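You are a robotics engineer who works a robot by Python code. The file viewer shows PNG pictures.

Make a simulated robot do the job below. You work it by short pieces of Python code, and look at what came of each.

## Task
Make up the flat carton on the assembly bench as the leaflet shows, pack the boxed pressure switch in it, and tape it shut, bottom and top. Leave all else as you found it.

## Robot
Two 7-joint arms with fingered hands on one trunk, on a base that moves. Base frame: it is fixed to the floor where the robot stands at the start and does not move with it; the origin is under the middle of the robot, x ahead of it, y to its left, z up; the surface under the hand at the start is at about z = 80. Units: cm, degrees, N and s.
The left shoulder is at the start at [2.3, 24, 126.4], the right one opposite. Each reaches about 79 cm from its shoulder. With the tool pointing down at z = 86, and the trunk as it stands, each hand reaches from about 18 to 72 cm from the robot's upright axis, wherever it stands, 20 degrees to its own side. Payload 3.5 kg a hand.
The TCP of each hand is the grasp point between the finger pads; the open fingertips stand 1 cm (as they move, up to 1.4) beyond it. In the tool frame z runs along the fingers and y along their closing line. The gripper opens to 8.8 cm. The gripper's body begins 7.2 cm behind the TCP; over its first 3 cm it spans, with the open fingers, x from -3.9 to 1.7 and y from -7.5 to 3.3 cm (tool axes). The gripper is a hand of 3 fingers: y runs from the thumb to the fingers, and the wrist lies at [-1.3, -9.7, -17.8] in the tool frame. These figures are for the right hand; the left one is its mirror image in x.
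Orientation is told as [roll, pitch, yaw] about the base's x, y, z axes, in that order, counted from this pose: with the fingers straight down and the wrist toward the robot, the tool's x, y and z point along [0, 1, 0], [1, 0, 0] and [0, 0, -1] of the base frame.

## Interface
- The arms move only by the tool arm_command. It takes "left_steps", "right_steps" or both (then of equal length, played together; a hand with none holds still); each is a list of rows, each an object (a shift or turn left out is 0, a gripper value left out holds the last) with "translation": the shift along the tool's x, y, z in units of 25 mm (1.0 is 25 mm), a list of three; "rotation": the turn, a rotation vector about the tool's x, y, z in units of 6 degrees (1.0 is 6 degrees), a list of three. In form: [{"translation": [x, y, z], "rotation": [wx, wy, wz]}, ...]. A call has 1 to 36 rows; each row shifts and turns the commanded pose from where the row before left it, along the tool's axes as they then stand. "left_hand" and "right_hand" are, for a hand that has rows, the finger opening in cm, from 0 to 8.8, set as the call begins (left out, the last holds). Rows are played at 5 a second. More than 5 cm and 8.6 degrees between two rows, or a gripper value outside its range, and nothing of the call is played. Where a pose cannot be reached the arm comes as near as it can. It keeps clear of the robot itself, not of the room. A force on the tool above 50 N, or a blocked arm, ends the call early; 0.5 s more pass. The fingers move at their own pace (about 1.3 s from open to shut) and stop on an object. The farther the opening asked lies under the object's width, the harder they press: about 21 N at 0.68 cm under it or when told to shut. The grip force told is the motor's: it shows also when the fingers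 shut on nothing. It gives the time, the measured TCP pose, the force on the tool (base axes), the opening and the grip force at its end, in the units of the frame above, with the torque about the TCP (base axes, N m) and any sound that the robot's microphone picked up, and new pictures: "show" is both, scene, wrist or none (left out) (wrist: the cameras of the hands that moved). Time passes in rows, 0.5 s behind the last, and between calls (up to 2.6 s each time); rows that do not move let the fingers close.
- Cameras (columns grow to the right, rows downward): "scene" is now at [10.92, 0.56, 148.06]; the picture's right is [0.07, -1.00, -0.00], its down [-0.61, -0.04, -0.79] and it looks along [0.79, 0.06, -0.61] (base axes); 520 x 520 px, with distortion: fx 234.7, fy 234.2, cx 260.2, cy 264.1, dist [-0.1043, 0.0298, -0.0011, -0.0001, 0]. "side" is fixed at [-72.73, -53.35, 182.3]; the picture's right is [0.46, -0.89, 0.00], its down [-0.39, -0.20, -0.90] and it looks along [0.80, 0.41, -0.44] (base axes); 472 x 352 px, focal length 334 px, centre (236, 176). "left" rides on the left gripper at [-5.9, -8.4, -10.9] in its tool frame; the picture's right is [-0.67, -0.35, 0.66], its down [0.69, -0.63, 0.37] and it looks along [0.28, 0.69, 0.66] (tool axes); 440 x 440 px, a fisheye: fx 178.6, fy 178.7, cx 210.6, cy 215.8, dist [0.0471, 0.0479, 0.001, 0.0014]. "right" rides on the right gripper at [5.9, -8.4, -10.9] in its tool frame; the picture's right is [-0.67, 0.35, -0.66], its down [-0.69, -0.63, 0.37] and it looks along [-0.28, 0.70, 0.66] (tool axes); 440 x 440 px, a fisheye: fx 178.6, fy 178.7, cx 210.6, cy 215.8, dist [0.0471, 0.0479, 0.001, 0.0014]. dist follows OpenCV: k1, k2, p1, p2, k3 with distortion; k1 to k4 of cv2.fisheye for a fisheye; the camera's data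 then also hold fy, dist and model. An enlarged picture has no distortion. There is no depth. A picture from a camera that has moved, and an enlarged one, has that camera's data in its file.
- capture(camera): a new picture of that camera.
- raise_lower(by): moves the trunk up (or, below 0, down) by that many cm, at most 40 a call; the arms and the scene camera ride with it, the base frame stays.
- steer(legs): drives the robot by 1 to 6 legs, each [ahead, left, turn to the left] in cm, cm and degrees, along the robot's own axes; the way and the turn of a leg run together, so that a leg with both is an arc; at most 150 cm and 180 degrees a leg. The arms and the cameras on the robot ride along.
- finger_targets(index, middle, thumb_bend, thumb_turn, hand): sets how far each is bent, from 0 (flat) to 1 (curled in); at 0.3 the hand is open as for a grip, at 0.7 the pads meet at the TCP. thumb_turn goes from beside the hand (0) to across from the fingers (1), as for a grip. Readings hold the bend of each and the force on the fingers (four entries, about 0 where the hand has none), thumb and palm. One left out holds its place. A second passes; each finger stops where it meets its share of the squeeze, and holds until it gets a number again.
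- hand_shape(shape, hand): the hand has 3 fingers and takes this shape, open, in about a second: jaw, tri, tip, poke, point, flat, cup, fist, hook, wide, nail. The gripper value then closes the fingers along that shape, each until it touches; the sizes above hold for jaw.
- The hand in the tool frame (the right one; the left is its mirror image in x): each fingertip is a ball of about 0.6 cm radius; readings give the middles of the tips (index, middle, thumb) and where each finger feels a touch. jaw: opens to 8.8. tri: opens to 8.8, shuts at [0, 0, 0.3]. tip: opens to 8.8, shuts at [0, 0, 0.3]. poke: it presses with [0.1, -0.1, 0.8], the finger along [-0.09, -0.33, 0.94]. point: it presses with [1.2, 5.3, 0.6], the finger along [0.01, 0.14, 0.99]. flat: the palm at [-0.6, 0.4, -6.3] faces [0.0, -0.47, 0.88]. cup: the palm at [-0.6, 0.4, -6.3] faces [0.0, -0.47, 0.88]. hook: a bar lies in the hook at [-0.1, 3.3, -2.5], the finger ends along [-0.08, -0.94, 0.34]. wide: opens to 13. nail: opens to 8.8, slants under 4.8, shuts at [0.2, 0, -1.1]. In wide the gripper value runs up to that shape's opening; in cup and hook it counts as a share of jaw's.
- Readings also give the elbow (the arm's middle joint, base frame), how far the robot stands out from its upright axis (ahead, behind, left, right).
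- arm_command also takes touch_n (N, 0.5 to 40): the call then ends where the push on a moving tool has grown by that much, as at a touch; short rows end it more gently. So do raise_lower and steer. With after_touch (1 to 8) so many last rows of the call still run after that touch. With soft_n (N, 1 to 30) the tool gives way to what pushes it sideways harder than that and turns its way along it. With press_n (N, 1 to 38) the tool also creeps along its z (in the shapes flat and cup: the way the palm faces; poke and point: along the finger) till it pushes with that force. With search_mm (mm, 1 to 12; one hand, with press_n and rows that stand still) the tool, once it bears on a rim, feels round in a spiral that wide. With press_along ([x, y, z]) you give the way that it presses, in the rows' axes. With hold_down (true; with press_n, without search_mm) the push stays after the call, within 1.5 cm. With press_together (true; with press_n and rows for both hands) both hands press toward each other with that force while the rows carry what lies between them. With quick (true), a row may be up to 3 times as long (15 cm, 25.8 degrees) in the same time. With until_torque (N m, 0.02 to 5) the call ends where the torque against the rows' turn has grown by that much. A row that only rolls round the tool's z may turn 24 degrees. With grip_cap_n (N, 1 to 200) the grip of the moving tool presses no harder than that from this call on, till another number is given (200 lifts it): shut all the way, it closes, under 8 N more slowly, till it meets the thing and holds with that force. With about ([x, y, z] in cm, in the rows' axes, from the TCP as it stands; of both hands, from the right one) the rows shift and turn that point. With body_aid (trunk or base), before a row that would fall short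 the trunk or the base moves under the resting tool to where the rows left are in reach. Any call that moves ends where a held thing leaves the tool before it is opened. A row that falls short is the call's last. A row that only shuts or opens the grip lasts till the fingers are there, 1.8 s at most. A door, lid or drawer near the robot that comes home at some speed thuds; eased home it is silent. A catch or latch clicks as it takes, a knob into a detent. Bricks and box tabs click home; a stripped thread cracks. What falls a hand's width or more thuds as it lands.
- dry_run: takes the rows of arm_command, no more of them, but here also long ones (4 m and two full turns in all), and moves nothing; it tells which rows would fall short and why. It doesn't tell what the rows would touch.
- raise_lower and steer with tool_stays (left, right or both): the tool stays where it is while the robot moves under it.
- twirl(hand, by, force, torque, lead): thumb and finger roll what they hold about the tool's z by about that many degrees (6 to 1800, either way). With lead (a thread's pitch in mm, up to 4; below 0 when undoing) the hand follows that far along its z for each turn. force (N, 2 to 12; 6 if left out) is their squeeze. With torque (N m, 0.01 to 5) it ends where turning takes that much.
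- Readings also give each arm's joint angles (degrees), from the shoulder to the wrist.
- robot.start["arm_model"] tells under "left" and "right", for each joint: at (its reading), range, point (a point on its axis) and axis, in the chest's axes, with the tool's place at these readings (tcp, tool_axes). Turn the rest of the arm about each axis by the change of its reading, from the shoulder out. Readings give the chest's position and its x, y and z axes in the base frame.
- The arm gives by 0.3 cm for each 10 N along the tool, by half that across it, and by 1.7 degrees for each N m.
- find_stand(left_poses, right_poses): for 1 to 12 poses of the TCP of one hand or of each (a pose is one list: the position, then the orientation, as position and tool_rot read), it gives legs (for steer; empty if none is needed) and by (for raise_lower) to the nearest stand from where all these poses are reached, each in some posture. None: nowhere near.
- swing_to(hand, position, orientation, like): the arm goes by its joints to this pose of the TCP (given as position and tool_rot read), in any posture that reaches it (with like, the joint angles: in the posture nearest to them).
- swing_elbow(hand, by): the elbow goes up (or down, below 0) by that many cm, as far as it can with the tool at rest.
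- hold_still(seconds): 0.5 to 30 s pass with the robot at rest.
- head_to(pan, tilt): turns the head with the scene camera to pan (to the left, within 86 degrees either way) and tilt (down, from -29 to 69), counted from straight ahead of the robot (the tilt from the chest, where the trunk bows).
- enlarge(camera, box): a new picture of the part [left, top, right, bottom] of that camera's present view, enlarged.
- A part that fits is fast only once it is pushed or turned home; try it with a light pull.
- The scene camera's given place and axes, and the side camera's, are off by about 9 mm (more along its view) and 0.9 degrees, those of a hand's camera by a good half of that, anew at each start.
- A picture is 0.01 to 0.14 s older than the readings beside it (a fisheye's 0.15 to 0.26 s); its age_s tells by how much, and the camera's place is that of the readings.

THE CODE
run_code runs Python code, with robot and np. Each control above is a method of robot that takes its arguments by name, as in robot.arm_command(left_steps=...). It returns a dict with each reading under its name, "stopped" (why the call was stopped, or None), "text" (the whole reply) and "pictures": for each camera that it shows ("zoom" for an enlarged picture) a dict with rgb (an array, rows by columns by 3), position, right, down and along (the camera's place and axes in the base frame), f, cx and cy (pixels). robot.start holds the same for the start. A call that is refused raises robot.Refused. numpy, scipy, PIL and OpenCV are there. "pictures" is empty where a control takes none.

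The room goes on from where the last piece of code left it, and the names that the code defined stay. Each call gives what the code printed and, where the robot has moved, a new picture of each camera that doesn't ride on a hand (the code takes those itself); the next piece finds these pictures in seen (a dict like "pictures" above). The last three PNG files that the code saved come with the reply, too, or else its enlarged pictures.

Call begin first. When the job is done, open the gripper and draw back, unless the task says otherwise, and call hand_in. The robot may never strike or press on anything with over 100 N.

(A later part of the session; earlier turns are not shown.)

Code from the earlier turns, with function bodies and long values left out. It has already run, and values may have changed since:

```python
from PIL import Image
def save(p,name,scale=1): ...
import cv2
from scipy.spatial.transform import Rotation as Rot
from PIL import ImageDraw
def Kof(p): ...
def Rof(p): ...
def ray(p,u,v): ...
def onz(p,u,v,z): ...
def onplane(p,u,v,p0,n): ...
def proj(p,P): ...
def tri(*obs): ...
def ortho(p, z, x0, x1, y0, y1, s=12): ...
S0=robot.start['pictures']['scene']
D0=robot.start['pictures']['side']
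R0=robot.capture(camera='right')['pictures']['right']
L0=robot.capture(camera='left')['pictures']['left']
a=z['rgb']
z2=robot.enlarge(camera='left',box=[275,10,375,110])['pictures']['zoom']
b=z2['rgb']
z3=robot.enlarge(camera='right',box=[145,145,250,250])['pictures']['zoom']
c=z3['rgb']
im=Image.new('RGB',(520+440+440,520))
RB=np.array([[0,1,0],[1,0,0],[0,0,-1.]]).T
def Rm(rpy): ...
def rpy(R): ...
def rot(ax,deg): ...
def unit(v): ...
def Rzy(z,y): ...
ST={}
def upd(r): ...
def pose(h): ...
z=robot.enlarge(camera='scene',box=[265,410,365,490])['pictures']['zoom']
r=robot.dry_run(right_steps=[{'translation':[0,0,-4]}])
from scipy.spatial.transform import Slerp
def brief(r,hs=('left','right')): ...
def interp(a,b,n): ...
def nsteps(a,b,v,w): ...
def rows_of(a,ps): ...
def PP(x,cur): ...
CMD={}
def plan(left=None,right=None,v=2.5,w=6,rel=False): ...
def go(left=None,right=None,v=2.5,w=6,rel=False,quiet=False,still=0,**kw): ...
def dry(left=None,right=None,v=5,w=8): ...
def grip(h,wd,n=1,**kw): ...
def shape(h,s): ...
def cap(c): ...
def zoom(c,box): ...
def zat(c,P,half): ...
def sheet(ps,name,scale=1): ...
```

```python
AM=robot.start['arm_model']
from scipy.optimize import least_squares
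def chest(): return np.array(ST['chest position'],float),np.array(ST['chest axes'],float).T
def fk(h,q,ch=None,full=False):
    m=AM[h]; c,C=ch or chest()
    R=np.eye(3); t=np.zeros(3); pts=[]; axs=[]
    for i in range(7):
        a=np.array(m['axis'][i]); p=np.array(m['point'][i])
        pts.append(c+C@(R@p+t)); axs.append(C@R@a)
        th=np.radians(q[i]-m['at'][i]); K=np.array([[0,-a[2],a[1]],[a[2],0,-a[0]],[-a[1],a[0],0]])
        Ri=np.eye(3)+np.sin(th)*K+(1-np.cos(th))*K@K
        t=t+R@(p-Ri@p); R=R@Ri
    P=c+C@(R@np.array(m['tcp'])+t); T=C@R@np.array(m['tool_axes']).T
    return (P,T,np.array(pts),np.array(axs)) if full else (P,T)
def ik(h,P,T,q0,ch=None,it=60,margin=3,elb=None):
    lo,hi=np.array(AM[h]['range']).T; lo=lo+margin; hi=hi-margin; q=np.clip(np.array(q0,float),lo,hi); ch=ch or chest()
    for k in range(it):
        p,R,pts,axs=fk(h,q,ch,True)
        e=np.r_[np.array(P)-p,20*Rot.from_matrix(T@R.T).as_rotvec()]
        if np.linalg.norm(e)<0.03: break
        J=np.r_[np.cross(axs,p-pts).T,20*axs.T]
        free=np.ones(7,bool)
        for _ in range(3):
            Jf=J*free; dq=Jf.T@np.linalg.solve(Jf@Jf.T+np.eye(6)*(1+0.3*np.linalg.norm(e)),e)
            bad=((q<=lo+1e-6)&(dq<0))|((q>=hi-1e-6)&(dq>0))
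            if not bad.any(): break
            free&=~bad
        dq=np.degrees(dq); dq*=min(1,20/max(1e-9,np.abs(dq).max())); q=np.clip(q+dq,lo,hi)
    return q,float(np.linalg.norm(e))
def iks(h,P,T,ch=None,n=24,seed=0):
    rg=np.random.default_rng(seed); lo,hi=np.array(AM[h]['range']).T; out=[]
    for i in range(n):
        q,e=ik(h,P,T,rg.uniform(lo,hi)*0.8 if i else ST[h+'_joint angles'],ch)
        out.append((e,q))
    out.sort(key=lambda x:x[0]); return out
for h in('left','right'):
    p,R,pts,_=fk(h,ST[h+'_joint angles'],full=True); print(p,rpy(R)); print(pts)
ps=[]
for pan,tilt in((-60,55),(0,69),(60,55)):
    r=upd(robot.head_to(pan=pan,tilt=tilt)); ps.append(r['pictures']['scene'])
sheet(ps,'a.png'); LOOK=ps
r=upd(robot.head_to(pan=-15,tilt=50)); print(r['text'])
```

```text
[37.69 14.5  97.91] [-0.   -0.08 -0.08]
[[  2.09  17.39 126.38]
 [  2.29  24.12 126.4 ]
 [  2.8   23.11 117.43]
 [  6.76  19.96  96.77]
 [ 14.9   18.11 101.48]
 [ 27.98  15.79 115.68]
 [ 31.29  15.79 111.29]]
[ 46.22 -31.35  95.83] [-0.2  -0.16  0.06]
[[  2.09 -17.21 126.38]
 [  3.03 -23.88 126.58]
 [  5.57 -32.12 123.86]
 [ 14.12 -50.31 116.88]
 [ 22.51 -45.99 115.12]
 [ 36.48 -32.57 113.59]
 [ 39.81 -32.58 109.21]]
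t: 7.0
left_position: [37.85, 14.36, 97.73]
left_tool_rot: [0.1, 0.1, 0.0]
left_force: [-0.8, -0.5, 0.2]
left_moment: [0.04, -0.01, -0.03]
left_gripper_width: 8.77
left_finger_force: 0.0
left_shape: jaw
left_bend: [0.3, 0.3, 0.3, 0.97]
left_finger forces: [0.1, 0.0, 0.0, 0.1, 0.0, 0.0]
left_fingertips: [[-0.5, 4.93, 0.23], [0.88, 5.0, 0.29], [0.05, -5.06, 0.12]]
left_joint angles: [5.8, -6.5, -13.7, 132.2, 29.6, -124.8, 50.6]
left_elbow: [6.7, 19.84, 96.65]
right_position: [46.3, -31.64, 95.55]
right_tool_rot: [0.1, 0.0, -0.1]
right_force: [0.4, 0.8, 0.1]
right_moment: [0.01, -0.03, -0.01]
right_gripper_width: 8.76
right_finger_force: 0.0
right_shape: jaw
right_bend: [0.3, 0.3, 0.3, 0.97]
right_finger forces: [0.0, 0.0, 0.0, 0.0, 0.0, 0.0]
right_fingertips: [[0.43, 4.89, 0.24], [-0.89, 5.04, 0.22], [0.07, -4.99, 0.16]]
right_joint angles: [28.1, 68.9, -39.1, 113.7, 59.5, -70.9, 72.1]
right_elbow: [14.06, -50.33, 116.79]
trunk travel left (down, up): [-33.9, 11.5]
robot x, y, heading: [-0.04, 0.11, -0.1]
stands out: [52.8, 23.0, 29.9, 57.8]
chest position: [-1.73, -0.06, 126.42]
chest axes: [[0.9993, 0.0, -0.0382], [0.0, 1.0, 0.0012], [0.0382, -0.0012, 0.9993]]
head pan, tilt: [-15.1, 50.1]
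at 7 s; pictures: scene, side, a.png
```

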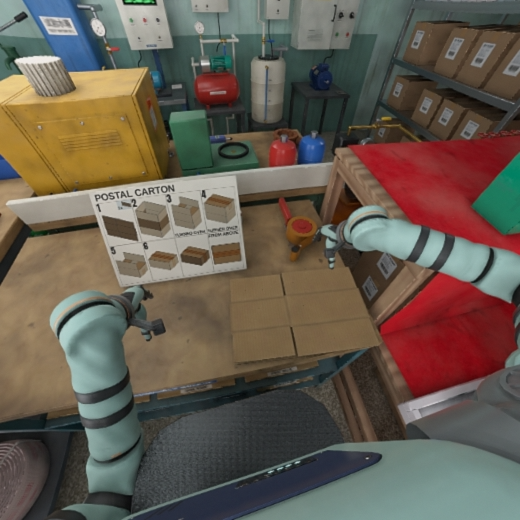

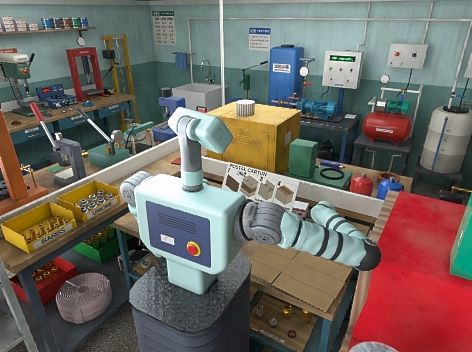

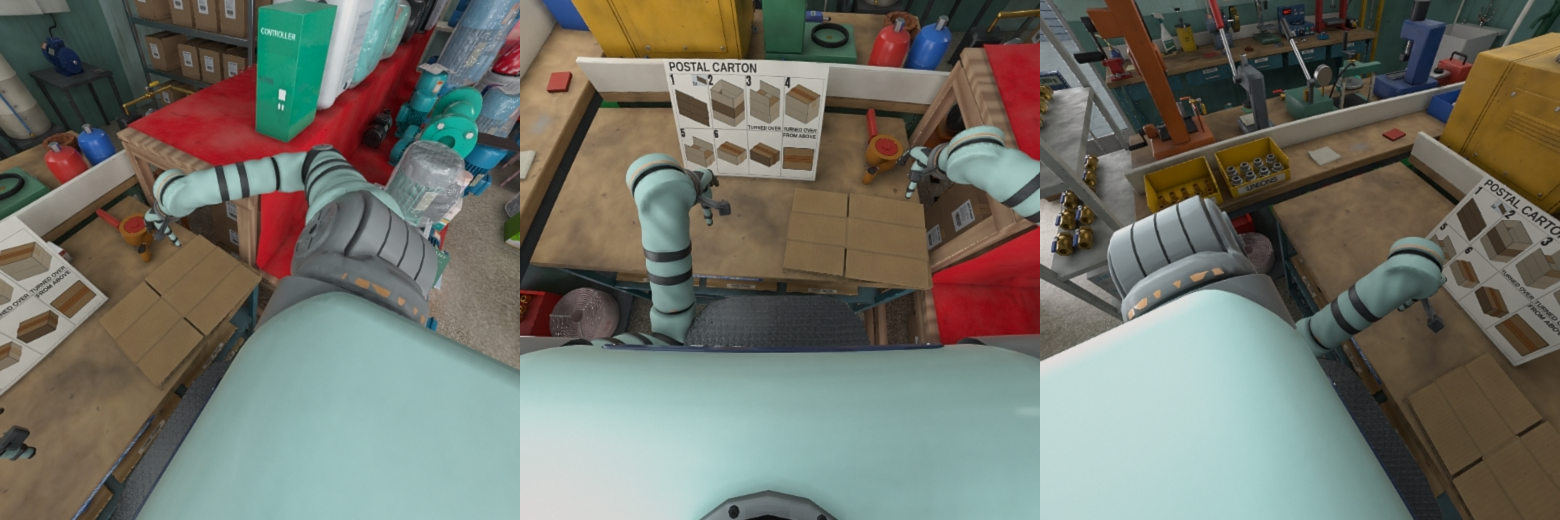

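```python
S1=seen['scene']
print('rack far corner',tri((S0,422,241),(D0,389,192)))
print('leaflet TR',tri((S0,318,251),(D0,300,181),(R0,234,19),(L0,218,17)))
print('leaflet TL',tri((S0,185,239),(L0,101,162)))
print('leaflet BR',tri((S0,307,344),(R0,96,143),(L0,317,120)))
print('carton far left',tri((S0,289,350),(R0,57,124),(L0,308,145)))
print('switch top near right',tri((R0,187,111),(D0,304.8,205)))
print('switch top far right',tri((R0,197,104),(D0,307.3,203)))
save(D0,'a.png',2.5)
save(LOOK[0],'b.png',2)
print({k:v for k,v in LOOK[0].items() if k!='rgb'})
```

```text
rack far corner (array([ 85.58, -53.49, 104.4 ]), [0.27, 0.27])
leaflet TR (array([ 72.28, -12.97, 106.62]), [0.14, 0.65, 0.8, 1.08])
leaflet TL (array([ 78.69,  31.42, 105.45]), [0.79, 0.79])
leaflet BR (array([ 56.32, -11.4 ,  80.69]), [0.38, 0.68, 0.32])
carton far left (array([53.2 , -5.14, 81.  ]), [0.17, 0.5, 0.41])
switch top near right (array([114.62,  -6.64,  68.77]), [0.14, 0.14])
switch top far right (array([ 92.58, -13.24,  83.81]), [0.08, 0.08])
{'position': array([  4.99,  -7.04, 145.22]), 'right': array([-0.86, -0.5 ,  0.03]), 'down': array([-0.43,  0.71, -0.56]), 'along': array([ 0.26, -0.49, -0.83]), 'f': 234.7, 'cx': 260.2, 'cy': 264.1, 'fy': 234.2, 'dist': array([-0.1 ,  0.03, -0.  , -0.  ,  0.  ]), 'model': 'radial', 'age_s': 0.018}
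at 7 s; pictures: a.png, b.png
```

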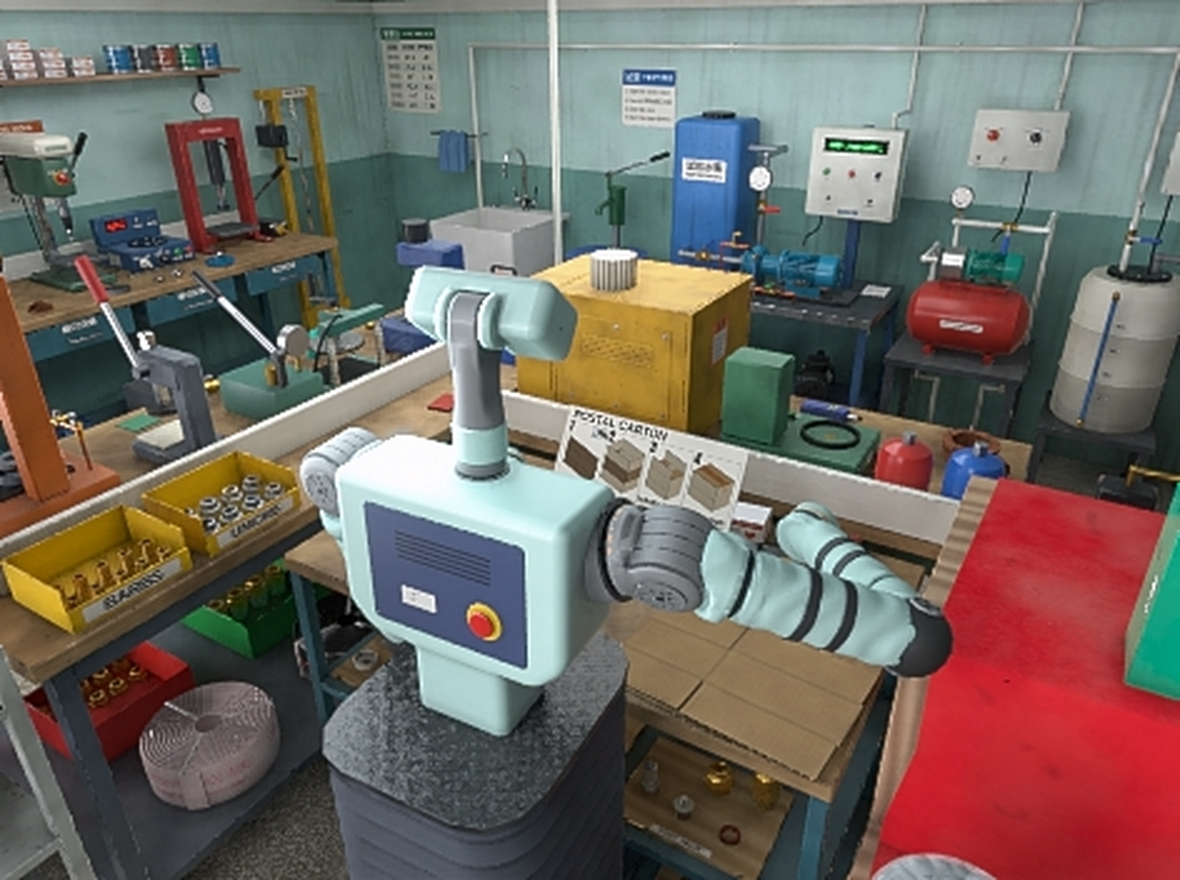

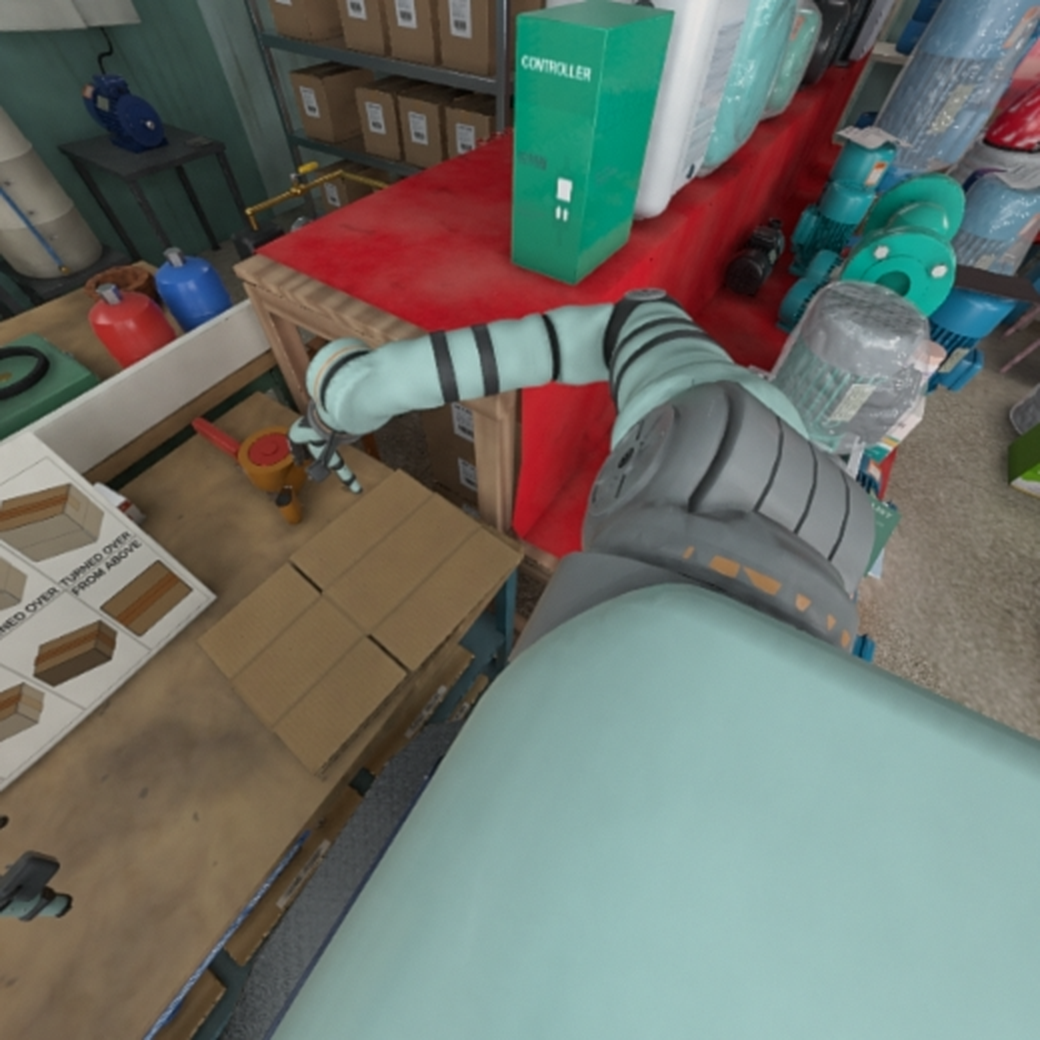

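```python
for u,v in((235,270),(515,385),(575,285),(515,262)): print(onz(LOOK[0],u/2,v/2,104.4))
for u,v in((870,828),(990,480)): print('side',onz(D0,u/2.5,v/2.5,104.4))
print('bench corners',onz(S0,465,489,80),onz(S0,0,408,80),onz(S0,384,277,80),onz(S0,127,262,80))
c,C=chest()
for dz in (0,-10,-20,-30):
    ch=(c+[0,0,dz],C)
    for P in ([68,-35,84,0,0,0],[78,-32,82,0,0,90],[78,-32,82,0,0,-90],[83,-9,85,0,-40,30],[83,-9,85,0,-60,30]):
        s=iks('right',P[:3],Rm(P[3:]),ch,n=5); print(dz,P,round(s[0][0],1),np.round(s[0][1]))
```

```text
[ 87.92 -52.6  104.4 ]
[ 29.66 -50.86 104.4 ]
[ 34.43 -78.93 104.4 ]
[ 46.91 -80.19 104.4 ]
side [ -2.92 -51.28 104.4 ]
side [ 87.75 -56.51 104.4 ]
bench corners [ 20.93 -43.52  80.  ] [27.84 74.9  80.  ] [ 92.96 -49.31  80.  ] [95.76 73.6  80.  ]
0 [68, -35, 84, 0, 0, 0] 2.5 [ 63.  21. 136.   5. -92. -32. -16.]
0 [78, -32, 82, 0, 0, 90] 18.1 [ 65.  23. -52.   5. -86.  65.  47.]
0 [78, -32, 82, 0, 0, -90] 15.3 [ 58.  15. -23.  25. 157.  77. -96.]
0 [83, -9, 85, 0, -40, 30] 13.3 [  74.   -4.  144.   25.    7.  -39. -130.]
0 [83, -9, 85, 0, -60, 30] 14.3 [  66.   -9.  100.   26.   57.  -47. -124.]
-10 [68, -35, 84, 0, 0, 0] 0.0 [  85.   35. -144.   32.  -15.   25.  157.]
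-10 [78, -32, 82, 0, 0, 90] 15.5 [ 73.  27. -57.   5. -87.  75.  48.]
-10 [78, -32, 82, 0, 0, -90] 12.3 [ 75.  25. -85.  25.  79. -80. 137.]
-10 [83, -9, 85, 0, -40, 30] 9.2 [  81.   -1.  144.   25.   -1.  -38. -121.]
-10 [83, -9, 85, 0, -60, 30] 9.8 [  73.   -8.  107.   29.   49.  -48. -119.]
-20 [68, -35, 84, 0, 0, 0] 0.0 [ 98.  13. 138.  47. -71. -52. -38.]
-20 [78, -32, 82, 0, 0, 90] 13.7 [ 76.  40. -61.  26. -87.  77.  63.]
-20 [78, -32, 82, 0, 0, -90] 11.0 [  86.   13.  141.    5.   -7.   80. -107.]
-20 [83, -9, 85, 0, -40, 30] 6.3 [  89.    1.  144.   25.  -13.  -37. -110.]
-20 [83, -9, 85, 0, -60, 30] 6.3 [  81.   -5.  115.   29.   39.  -49. -114.]
-30 [68, -35, 84, 0, 0, 0] 0.0 [108.  15. 134.  49. -75. -61. -30.]
-30 [78, -32, 82, 0, 0, 90] 13.3 [ 85.  43. -65.  25. -86.  85.  63.]
-30 [78, -32, 82, 0, 0, -90] 10.2 [ 101.    9.  144.   25.   -6.   75. -112.]
-30 [83, -9, 85, 0, -40, 30] 4.7 [ 97.   4. 144.  25. -28. -37. -94.]
-30 [83, -9, 85, 0, -60, 30] 4.1 [  91.   -0.  129.   29.   23.  -49. -109.]
at 7 s; pictures: none, as the robot has not moved
```

```python
go(left=([38,14,83.5],[0,0,0]),right=([44,-26,108],[0,0,0]))
r=go(left=([38,14,79.8],None),v=0.25,touch_n=2.5); print(r['text'])
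go(left=([38,14,90],None))
G1=zat('scene',[70,-33,83],42); save(G1,'a.png',2)
```

```text
L [37.97 14.01 83.73] [0.1 0.1 0. ] F [-0.8 -1.1  0.7] M [ 0.03 -0.01  0.  ] w 8.77 g 0.1 elb [ 5. 31. 97.]
R [ 44.04 -25.84 108.14] [ 0.1  0.  -0.1] F [-0.7  0.3  0.6] M [-0.03 -0.02  0.01] w 8.77 g 0.1 elb [ 18. -50. 123.]
STOPPED: stopped in row 13 (left hand): the force on the tool changed by as much as was asked; the commanded pose now lies on the row's line, as far along as the tool got
L [37.99 14.03 80.9 ] [0.1 0.  0. ] F [-0.1  0.   1.1] M [-0.02 -0.05 -0.01] w 8.75 g 0.1 elb [ 4. 31. 97.]
  > left_touch: [-, [0.74, 5.24, 0.97], -]
t: 12.4
left_position: [37.99, 14.03, 80.9]
left_tool_rot: [0.1, 0.0, 0.0]
left_force: [-0.1, 0.0, 1.1]
left_moment: [-0.02, -0.05, -0.01]
left_gripper_width: 8.75
left_finger_force: 0.1
left_shape: jaw
left_bend: [0.3, 0.3, 0.3, 0.97]
left_finger forces: [0.0, 1.1, 0.0, 0.1, 0.1, 0.1]
left_fingertips: [[-0.5, 4.93, 0.23], [0.88, 5.0, 0.29], [0.05, -5.06, 0.12]]
left_touch: [-, [0.74, 5.24, 0.97], -]
left_joint angles: [1.1, 16.1, -30.7, 108.9, 15.2, -81.6, 60.1]
left_elbow: [4.04, 30.9, 97.12]
right_position: [44.06, -25.85, 108.12]
right_tool_rot: [0.1, 0.0, -0.1]
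right_force: [-0.5, -0.3, 0.7]
right_moment: [-0.02, -0.01, 0.0]
right_gripper_width: 8.77
right_finger_force: 0.1
right_shape: jaw
right_bend: [0.3, 0.3, 0.3, 0.97]
right_finger forces: [0.0, 0.1, 0.0, 0.0, 0.0, 0.0]
right_fingertips: [[0.43, 4.89, 0.24], [-0.89, 5.04, 0.22], [0.07, -4.99, 0.16]]
right_joint angles: [44.4, 73.5, -37.5, 128.3, 81.2, -94.6, 89.9]
right_elbow: [17.97, -50.21, 122.65]
left joints allow a turn about the tool's z of: [300.0, -40.0]
trunk travel left (down, up): [-33.9, 11.5]
robot x, y, heading: [-0.04, 0.11, -0.1]
stands out: [50.4, 23.0, 37.7, 57.2]
chest position: [-1.63, -0.08, 126.42]
chest axes: [[0.9993, 0.0, -0.0384], [0.0, 1.0, 0.0008], [0.0384, -0.0008, 0.9993]]
head pan, tilt: [-15.1, 50.1]
stopped in row 13 (left hand): the force on the tool changed by as much as was asked; the commanded pose now lies on the row's line, as far along as the tool got
L [37.96 13.92 90.05] [0.1 0.1 0. ] F [ 0.2  0.8 -0.4] M [0.   0.01 0.  ] w 8.78 g 0.1 elb [ 5. 29. 97.]
at 14 s; pictures: scene, side, a.png
```

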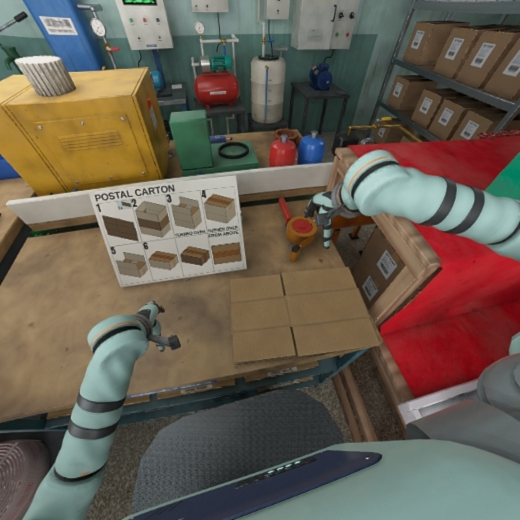

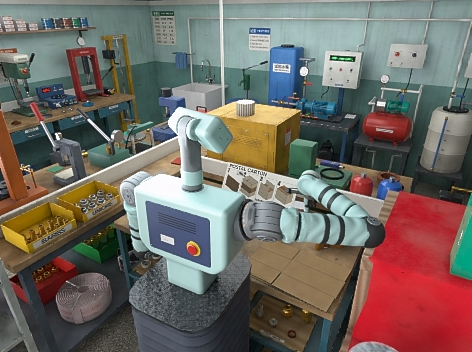

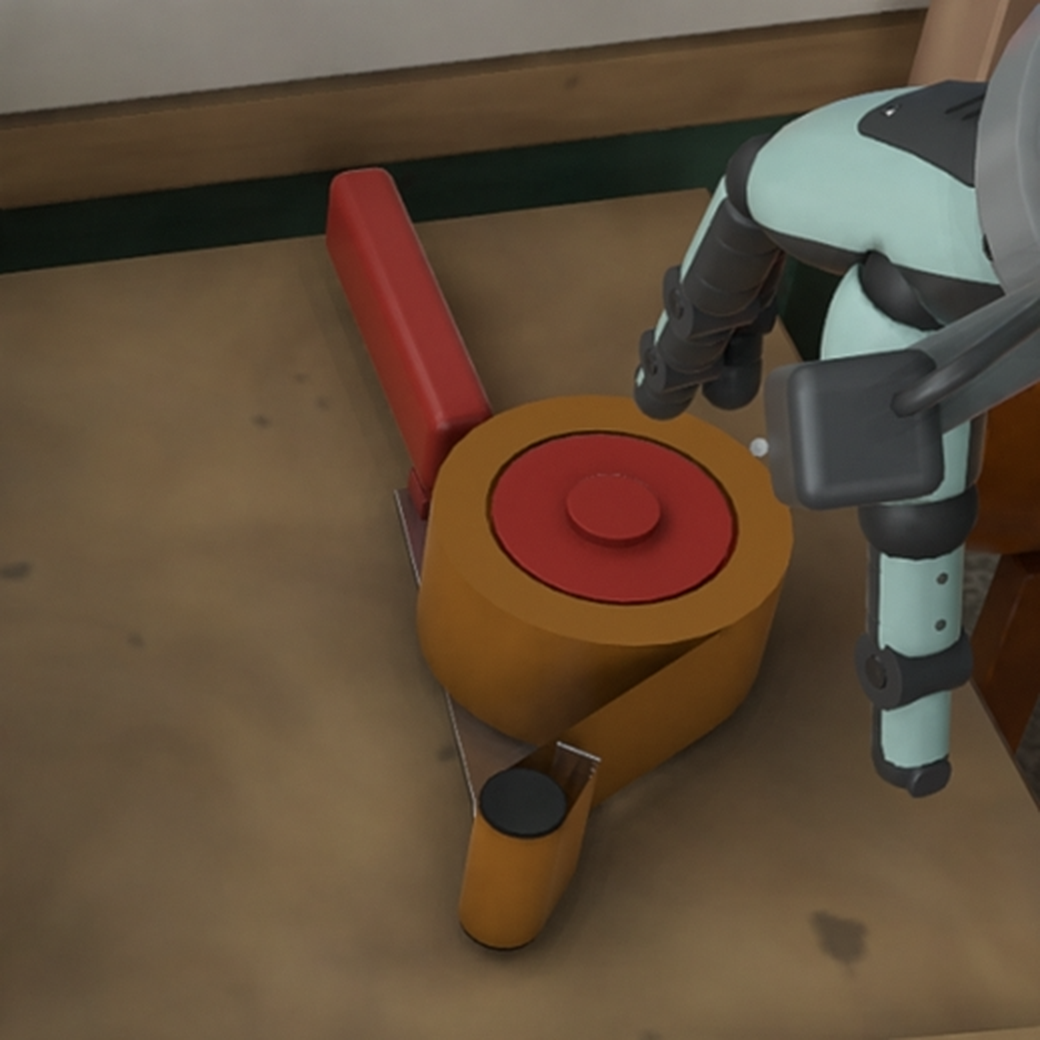

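```python
ZT=79.95
go(left=[([39.3,-8,88],[0,0,-6]),([39.3,-8,83.5],None)],left_hand=5.5)
r=go(left=([39.3,-8,80.5],None),v=0.3,touch_n=3); print(ST['left_fingertips'])
p,R=pose('left')
r=go(left=(p+[0.3,8,0],R),v=1.0,press_n=6)
r=upd(robot.head_to(pan=0,tilt=55))
ortho(r['pictures']['scene'],81,15,65,-50,50,10).save('a.png')
```

```text
L [39.36 -7.91 83.68] [ 0.  -0.4 -5.7] F [ 0.6 -0.5 -0.1] M [-0.05 -0.02  0.  ] w 5.64 g 0.1 elb [ 17.  20. 100.]
STOPPED: stopped in row 8 (left hand): the force on the tool changed by as much as was asked; the commanded pose now lies on the row's line, as far along as the tool got
L [39.32 -7.97 82.02] [-0.1 -0.3 -5.7] F [0.  1.  0.3] M [-0.01 -0.01  0.01] w 5.64 g 0.1 elb [ 17.  20. 100.]
[[-0.54, 3.31, 0.42], [0.92, 3.38, 0.24], [0.02, -3.4, 0.31]]
L [39.59  0.01 81.16] [-0.2 -0.4 -5.7] F [ 0.3 -0.3 -0.3] M [0.02 0.   0.  ] w 5.43 g 0.0 elb [15. 27. 99.]
  !! off target left 0.86 0.1
at 22 s; pictures: scene, side, a.png
```

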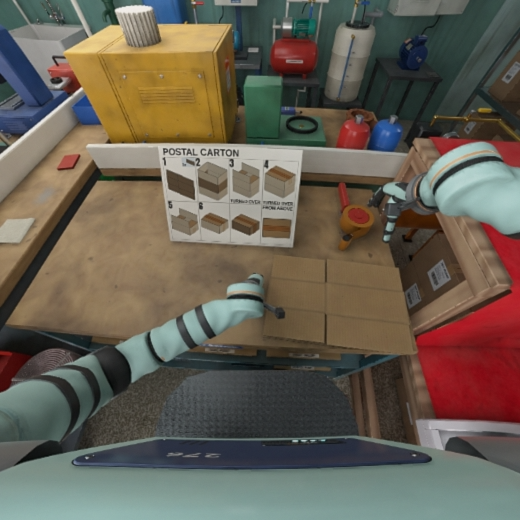

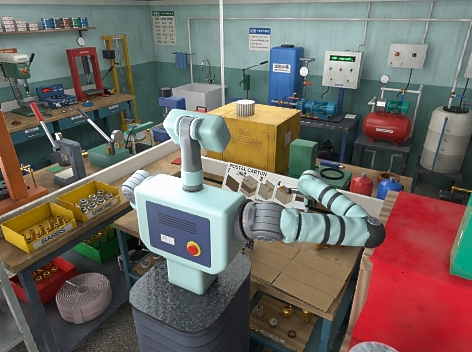

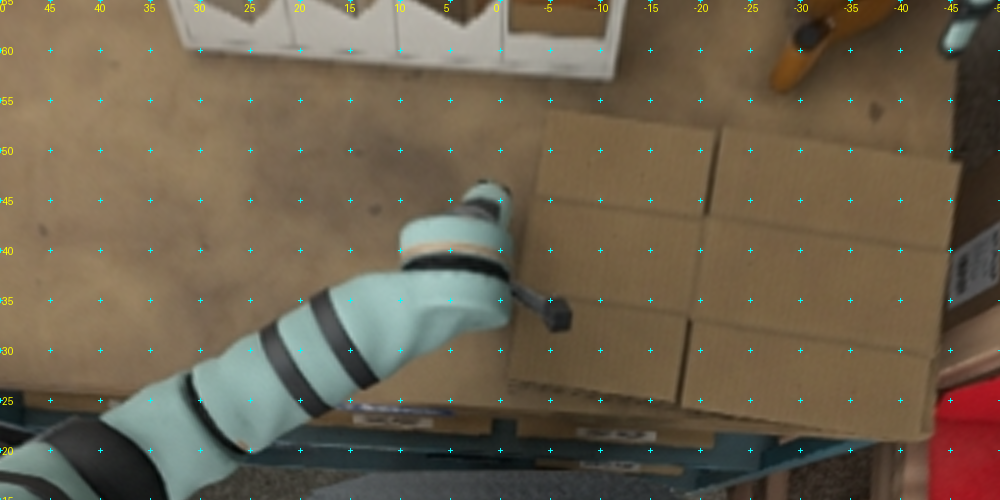

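```python
go(left=[([39.5,0,85],None),([39.3,-10,85],[0,0,-6]),([39.3,-10,82.6],None)],quiet=True)
r=upd(robot.arm_command(left_steps=[{}]*8,press_n=6)); brief(r,['left']); print(r['left_finger forces'])
p,R=pose('left')
for i in range(3):
    p=p+[0,1,0]
    r=go(left=(p,R),v=0.5,press_n=6,still=2); print(r['left_finger forces'])
ortho(cap('scene'),81,15,65,-50,50,10).save('a.png')
```

```text
L [39.02 -9.98 81.97] [-0.1 -0.2 -6.3] F [0.6 0.6 5. ] M [ 0.01 -0.14  0.02] w 5.3 g 0.0 elb [ 19.  19. 101.]
  > left_touch: [[-0.84, 3.59, 0.93], [0.63, 3.35, 0.98], [-0.3, -3.78, 0.85]]
[1.0, 3.7, 0.0, 0.0, 0.3, 0.1]
L [39.11 -9.01 81.89] [ 0.   0.1 -6.3] F [-1.   0.2  6.5] M [-0.06  0.    0.04] w 5.63 g 11.2 elb [ 19.  20. 101.]
  > left_touch: [[-0.72, 3.5, 1.03], [0.63, 3.32, 0.99], [-0.42, -3.78, 0.97]]
[3.5, 0.3, 0.0, 0.0, 3.4, 0.0]
STOPPED: stopped in row 3 (left hand): the held thing left the tool; the commanded pose is now the measured one
L [39.06 -8.55 82.05] [ 0.   0.  -6.3] F [-0.8 -0.3 -0.7] M [ 0.   -0.02  0.  ] w 5.74 g 0.0 elb [ 19.  21. 101.]
[0.0, 0.0, 0.1, 0.0, 0.0, 0.1]
L [38.98 -7.18 81.79] [-0.3 -0.3 -6.5] F [ 0.5 -1.2  7.4] M [-0.03  0.04  0.05] w 5.55 g 0.0 elb [ 18.  22. 101.]
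  > left_touch: [[-0.73, 3.75, 1.06], [0.58, 3.34, 0.94], [-0.46, -3.8, 0.96]]
[1.4, 1.7, 0.0, 0.0, 3.3, 0.0]
at 30 s; pictures: scene, side, a.png
```

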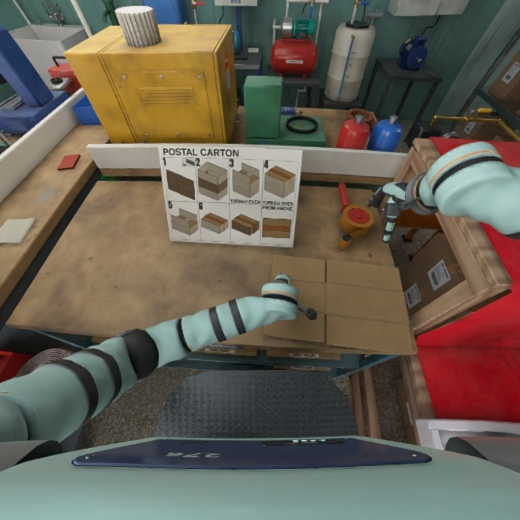

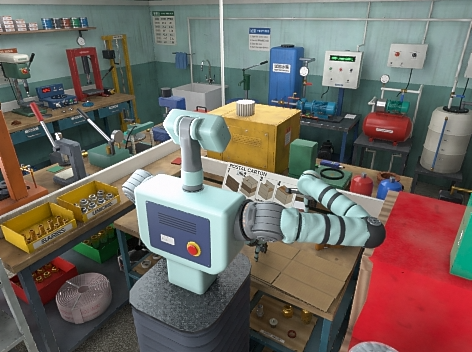

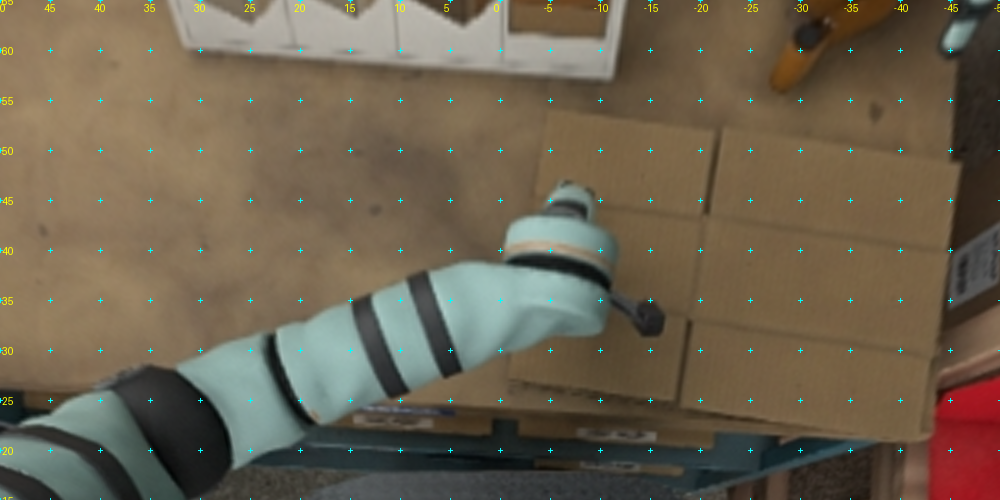

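```python
p,R=pose('left')
go(left=[(p+[0,0,6],R),([40,30,92],[0,0,0])],quiet=True)
Rr=Rm([-25,0,-10])
dry(right=[([36,-40,100],Rr),([34.5,-46,88],Rr),([34.4,-46.8,81.6],Rr)])
go(right=[([36,-40,100],Rr),([34.5,-45.5,89],Rr)],right_hand=5.0)
save(cap('right'),'a.png',2)
```

```text
!! off target left 0.63 0.3
every row is in reach
right fingertips at the last pose, as now bent (base frame): [[39.4, -47.4, 81.3], [39.2, -48.8, 81.8], [29.5, -46.1, 81.6]]
R [ 34.6  -45.87  88.98] [-25.1   0.   -9.9] F [ 0.1 -0.2 -0.5] M [-0.01  0.   -0.02] w 4.81 g 0.1 elb [  7. -53. 121.]
at 37 s; pictures: scene, side, a.png
```

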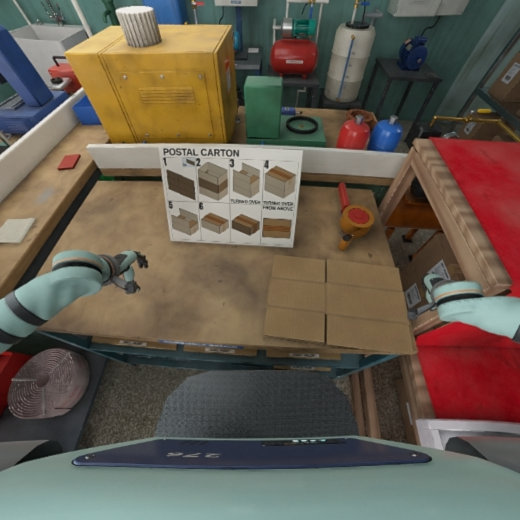

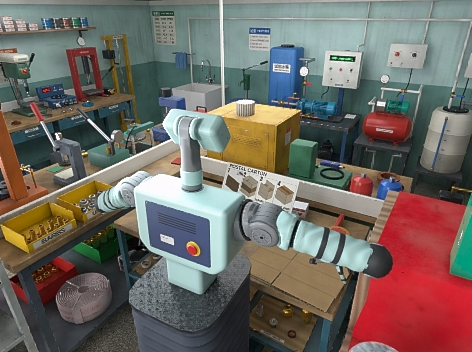

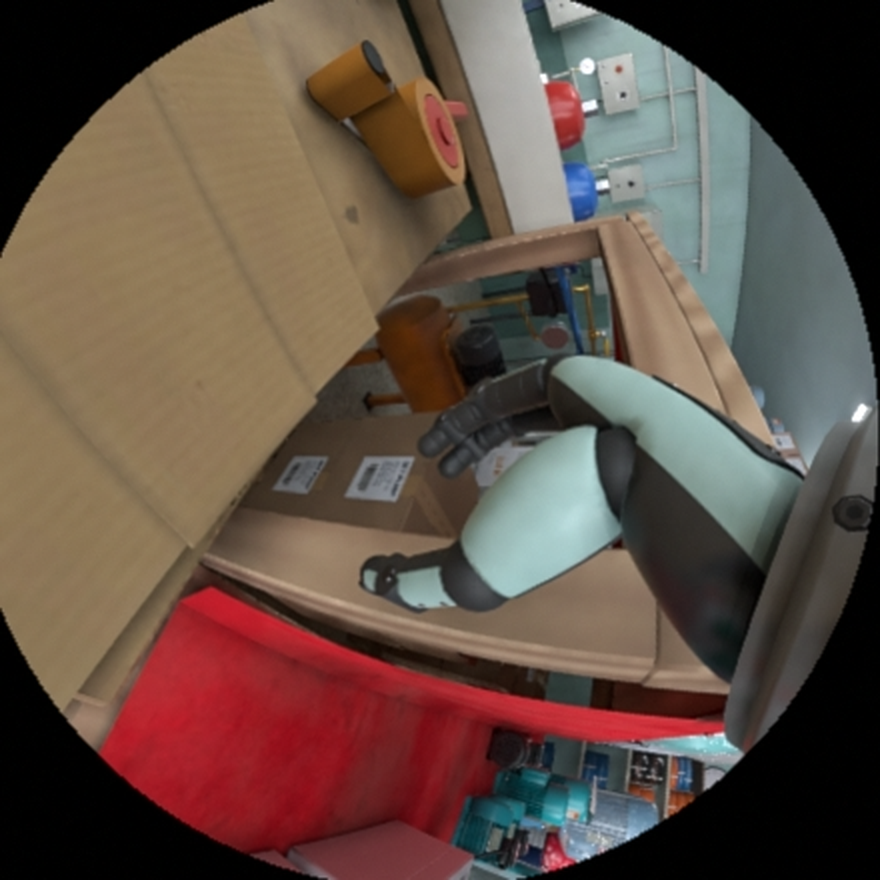

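```python
p=cap('right'); S=cap('scene')
print(onz(p,317/2,399/2,81.5),onz(p,192/2,548/2,81.5))
print(tri((p,317/2,399/2),(S,405,290)),tri((p,192/2,548/2),(S,411,321)))
r=go(right=([34.5,-46.9,83.5],Rr),v=1,touch_n=4)
if not r['stopped']: r=go(right=([34.5,-46.9,81.55],Rr),v=0.5,touch_n=4)
if not r['stopped']: r=go(right=([35.6,-36,81.55],Rr),v=0.6,touch_n=8)
ortho(cap('scene'),81,15,65,-50,50,10).save('a.png')
```

```text
[ 39.77 -44.09  81.5 ] [ 29.23 -42.47  81.5 ]
(array([ 39.38, -44.08,  82.43]), [0.5, 0.5]) (array([ 28.72, -40.54,  85.79]), [0.38, 0.38])
R [ 34.47 -46.61  83.53] [-25.4   0.   -9.9] F [ 0.5 -0.1  0.2] M [-0.01  0.03 -0.04] w 4.81 g 0.1 elb [  7. -52. 117.]
R [ 34.52 -46.87  81.56] [-24.7   0.1  -9.9] F [ 0.9 -0.8  0.4] M [0.01 0.02 0.03] w 4.81 g 0.0 elb [  8. -52. 116.]
R [ 35.74 -36.14  81.71] [-24.9   0.1 -10.4] F [-0.2  0.1  0.3] M [-0.01 -0.01 -0.02] w 5.0 g 0.1 elb [ 10. -48. 110.]
at 47 s; pictures: scene, side, a.png
```

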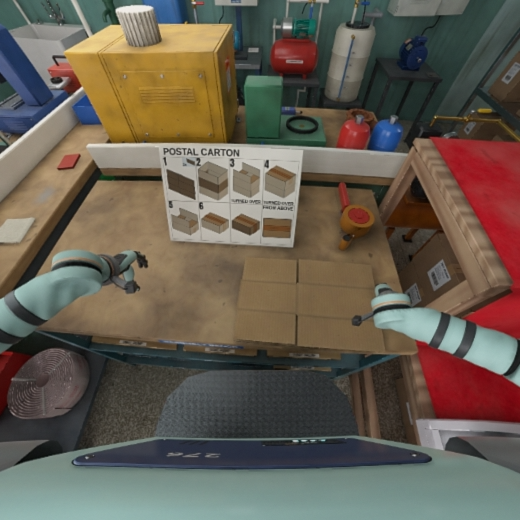

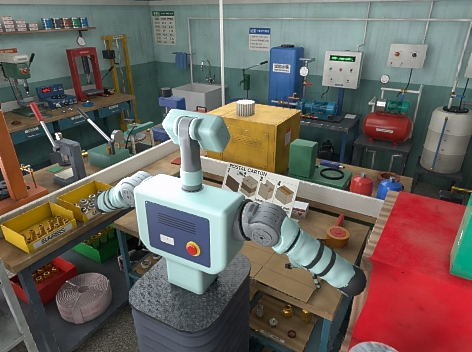

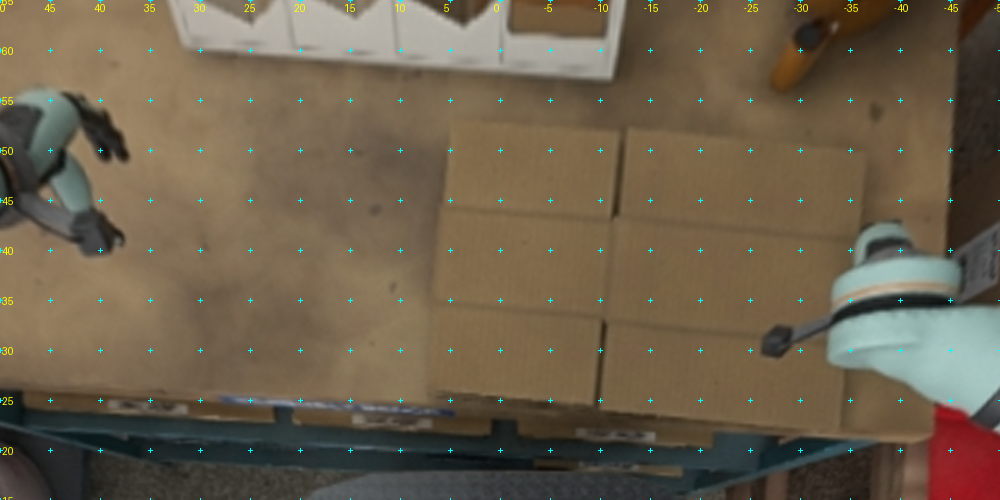

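```python
r=go(right=([38.6,-19.5,81.55],Rm([-25,0,-8])),v=0.8,touch_n=8)
go(right=[([38.6,-22,82],None),([38,-26,90],Rm([0,0,0]))])
ortho(cap('scene'),81,15,65,-50,50,10).save('a.png')
```

```text
R [ 38.58 -19.51  81.65] [-24.9  -0.1  -7.9] F [0.  0.7 0.9] M [-0.01 -0.01  0.  ] w 5.0 g 0.0 elb [ 15. -36. 102.]
R [ 38.05 -25.99  90.07] [-0.1 -0.2  0.2] F [-0.4  0.6  0.2] M [ 0.03 -0.03  0.  ] w 5.0 g 0.2 elb [ 11. -50. 112.]
at 56 s; pictures: scene, side, a.png
```

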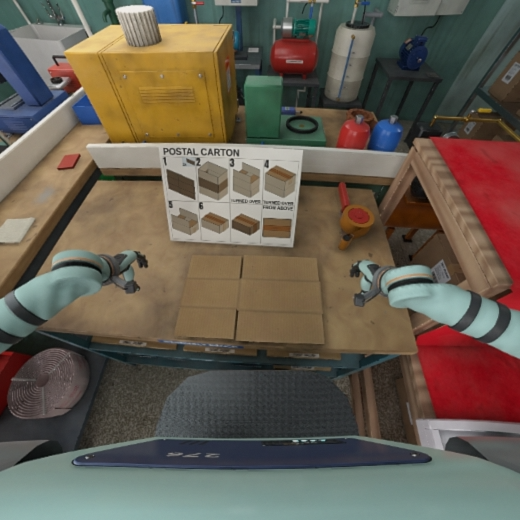

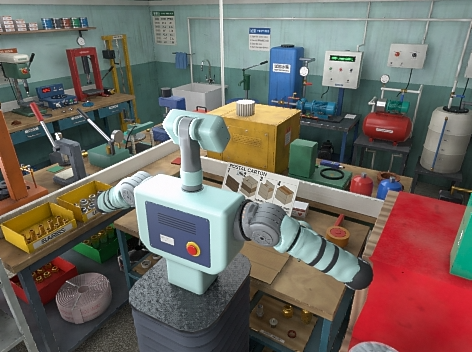

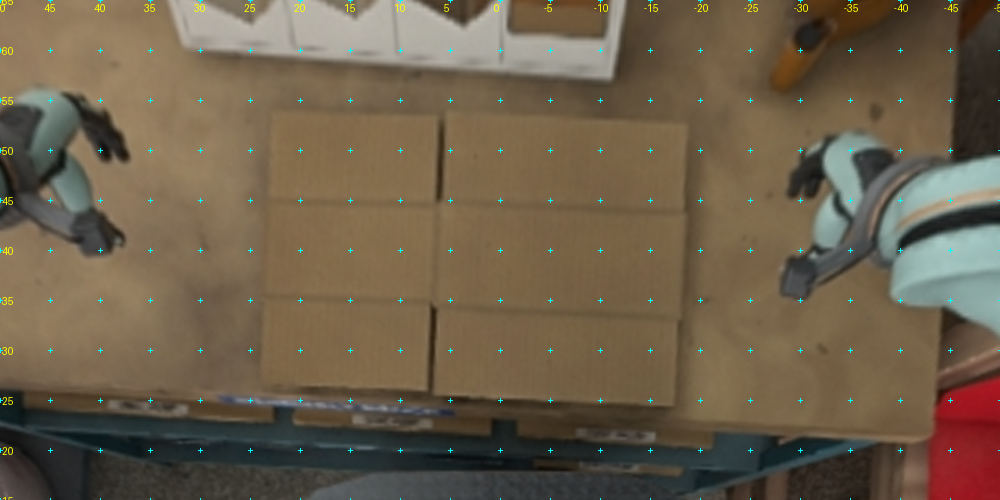

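```python
z=zoom('scene',[165,220,335,390]); Z1=z
ortho(z,81.2,22,58,-22,28,26).save('a.png')
z=zoom('side',[215,225,300,290]); save(z,'b.png',2)
```

```text
at 56 s; pictures: a.png, b.png
```

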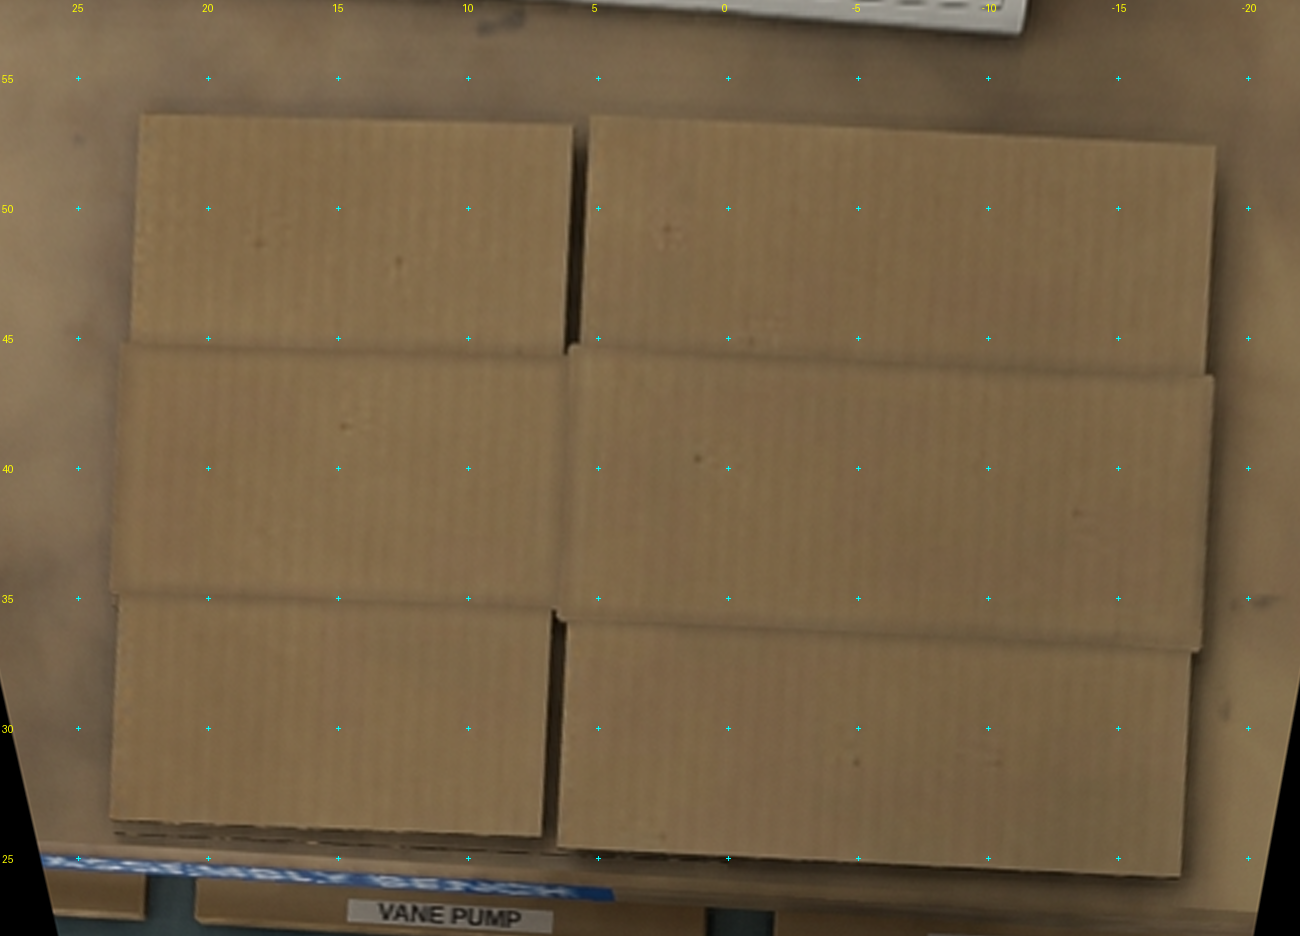

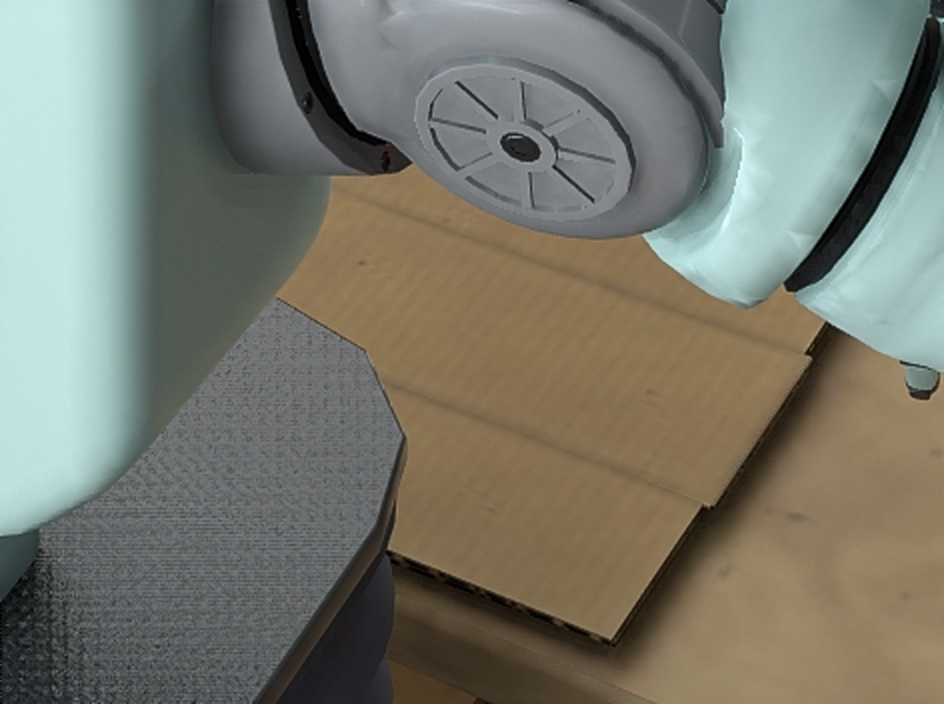

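```python
def tipsw(h):
    p,R=pose(h); return p+np.array(ST[h+'_fingertips'])@R.T
RL=rot('z',0)@Rm([-45,0,0]); Rr=Rm([-5,0,-6])
go(left=[([40,27,86],RL)],right=[([38.8,-21,85],Rr)],left_hand=5.0)
print(tipsw('left'),tipsw('right'))
go(left=[([40,26,82.6],RL)],right=[([38.8,-20.5,82],Rr)],quiet=True)
r=go(left=([40,26,80.5],RL),v=0.2,touch_n=2.5); print(tipsw('left'))
pl=pose('left')[0]+[0,0,0.1]
r=go(right=([38.8,-20.5,80.5],Rr),v=0.2,touch_n=2.5); print(tipsw('right'))
pr=pose('right')[0]+[0,0,0.15]
go(left=(pl+[0,-1.3,0],RL),right=(pr,Rr),v=0.5)
sheet([cap('left'),cap('right')],'a.png',1.6)
```

```text
L [39.99 26.89 86.01] [-44.7   0.2   0. ] F [-0.3 -0.1  0. ] M [-0.02  0.01  0.01] w 5.01 g 0.1 elb [  6.  49. 110.]
R [ 38.61 -20.85  84.83] [-5.   0.3 -5.9] F [ 0.1 -0.4  0.7] M [-0.01  0.    0.03] w 5.0 g 0.1 elb [ 13. -43. 105.]
[[43.13 26.35 86.11]
 [43.17 27.36 85.21]
 [36.94 26.66 85.91]] [[ 41.68 -20.71  84.43]
 [ 41.6  -22.14  84.62]
 [ 35.4  -20.54  84.55]]
STOPPED: stopped in row 8 (left hand): the force on the tool changed by as much as was asked; the commanded pose now lies on the row's line, as far along as the tool got
L [40.09 26.02 81.64] [-45.1  -0.2   0. ] F [-0.9  0.6  1.8] M [ 0.01 -0.04 -0.02] w 5.0 g 0.1 elb [  5.  46. 106.]
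  > left_touch: [-, [1.28, 2.94, 1.01], -]
[[43.23 25.48 81.77]
 [43.07 26.55 80.75]
 [36.92 25.83 81.4 ]]
STOPPED: stopped in row 7 (right hand): the force on the tool changed by as much as was asked; the commanded pose now lies on the row's line, as far along as the tool got
R [ 38.81 -20.61  81.04] [-5.  -0.1 -6.4] F [0.2 0.4 0.3] M [ 0.01 -0.01  0.06] w 5.0 g 0.0 elb [ 13. -42. 104.]
  > left_touch: [-, [1.34, 3.11, 0.97], -]
  > right_touch: [[0.82, 3.29, 1.0], -, -]
[[ 41.88 -20.49  80.66]
 [ 41.79 -21.92  80.85]
 [ 35.61 -20.28  80.74]]
L [40.05 24.77 81.65] [-45.3  -0.2   0. ] F [-0.6  0.1 -0.3] M [-0.01  0.01 -0.02] w 5.04 g 0.1 elb [  6.  46. 106.]
R [ 38.86 -20.64  81.17] [-4.9 -0.2 -5.8] F [-0.3 -0.4  0.2] M [0.04 0.   0.01] w 4.95 g 0.1 elb [ 13. -42. 105.]
at 64 s; pictures: scene, side, a.png
```

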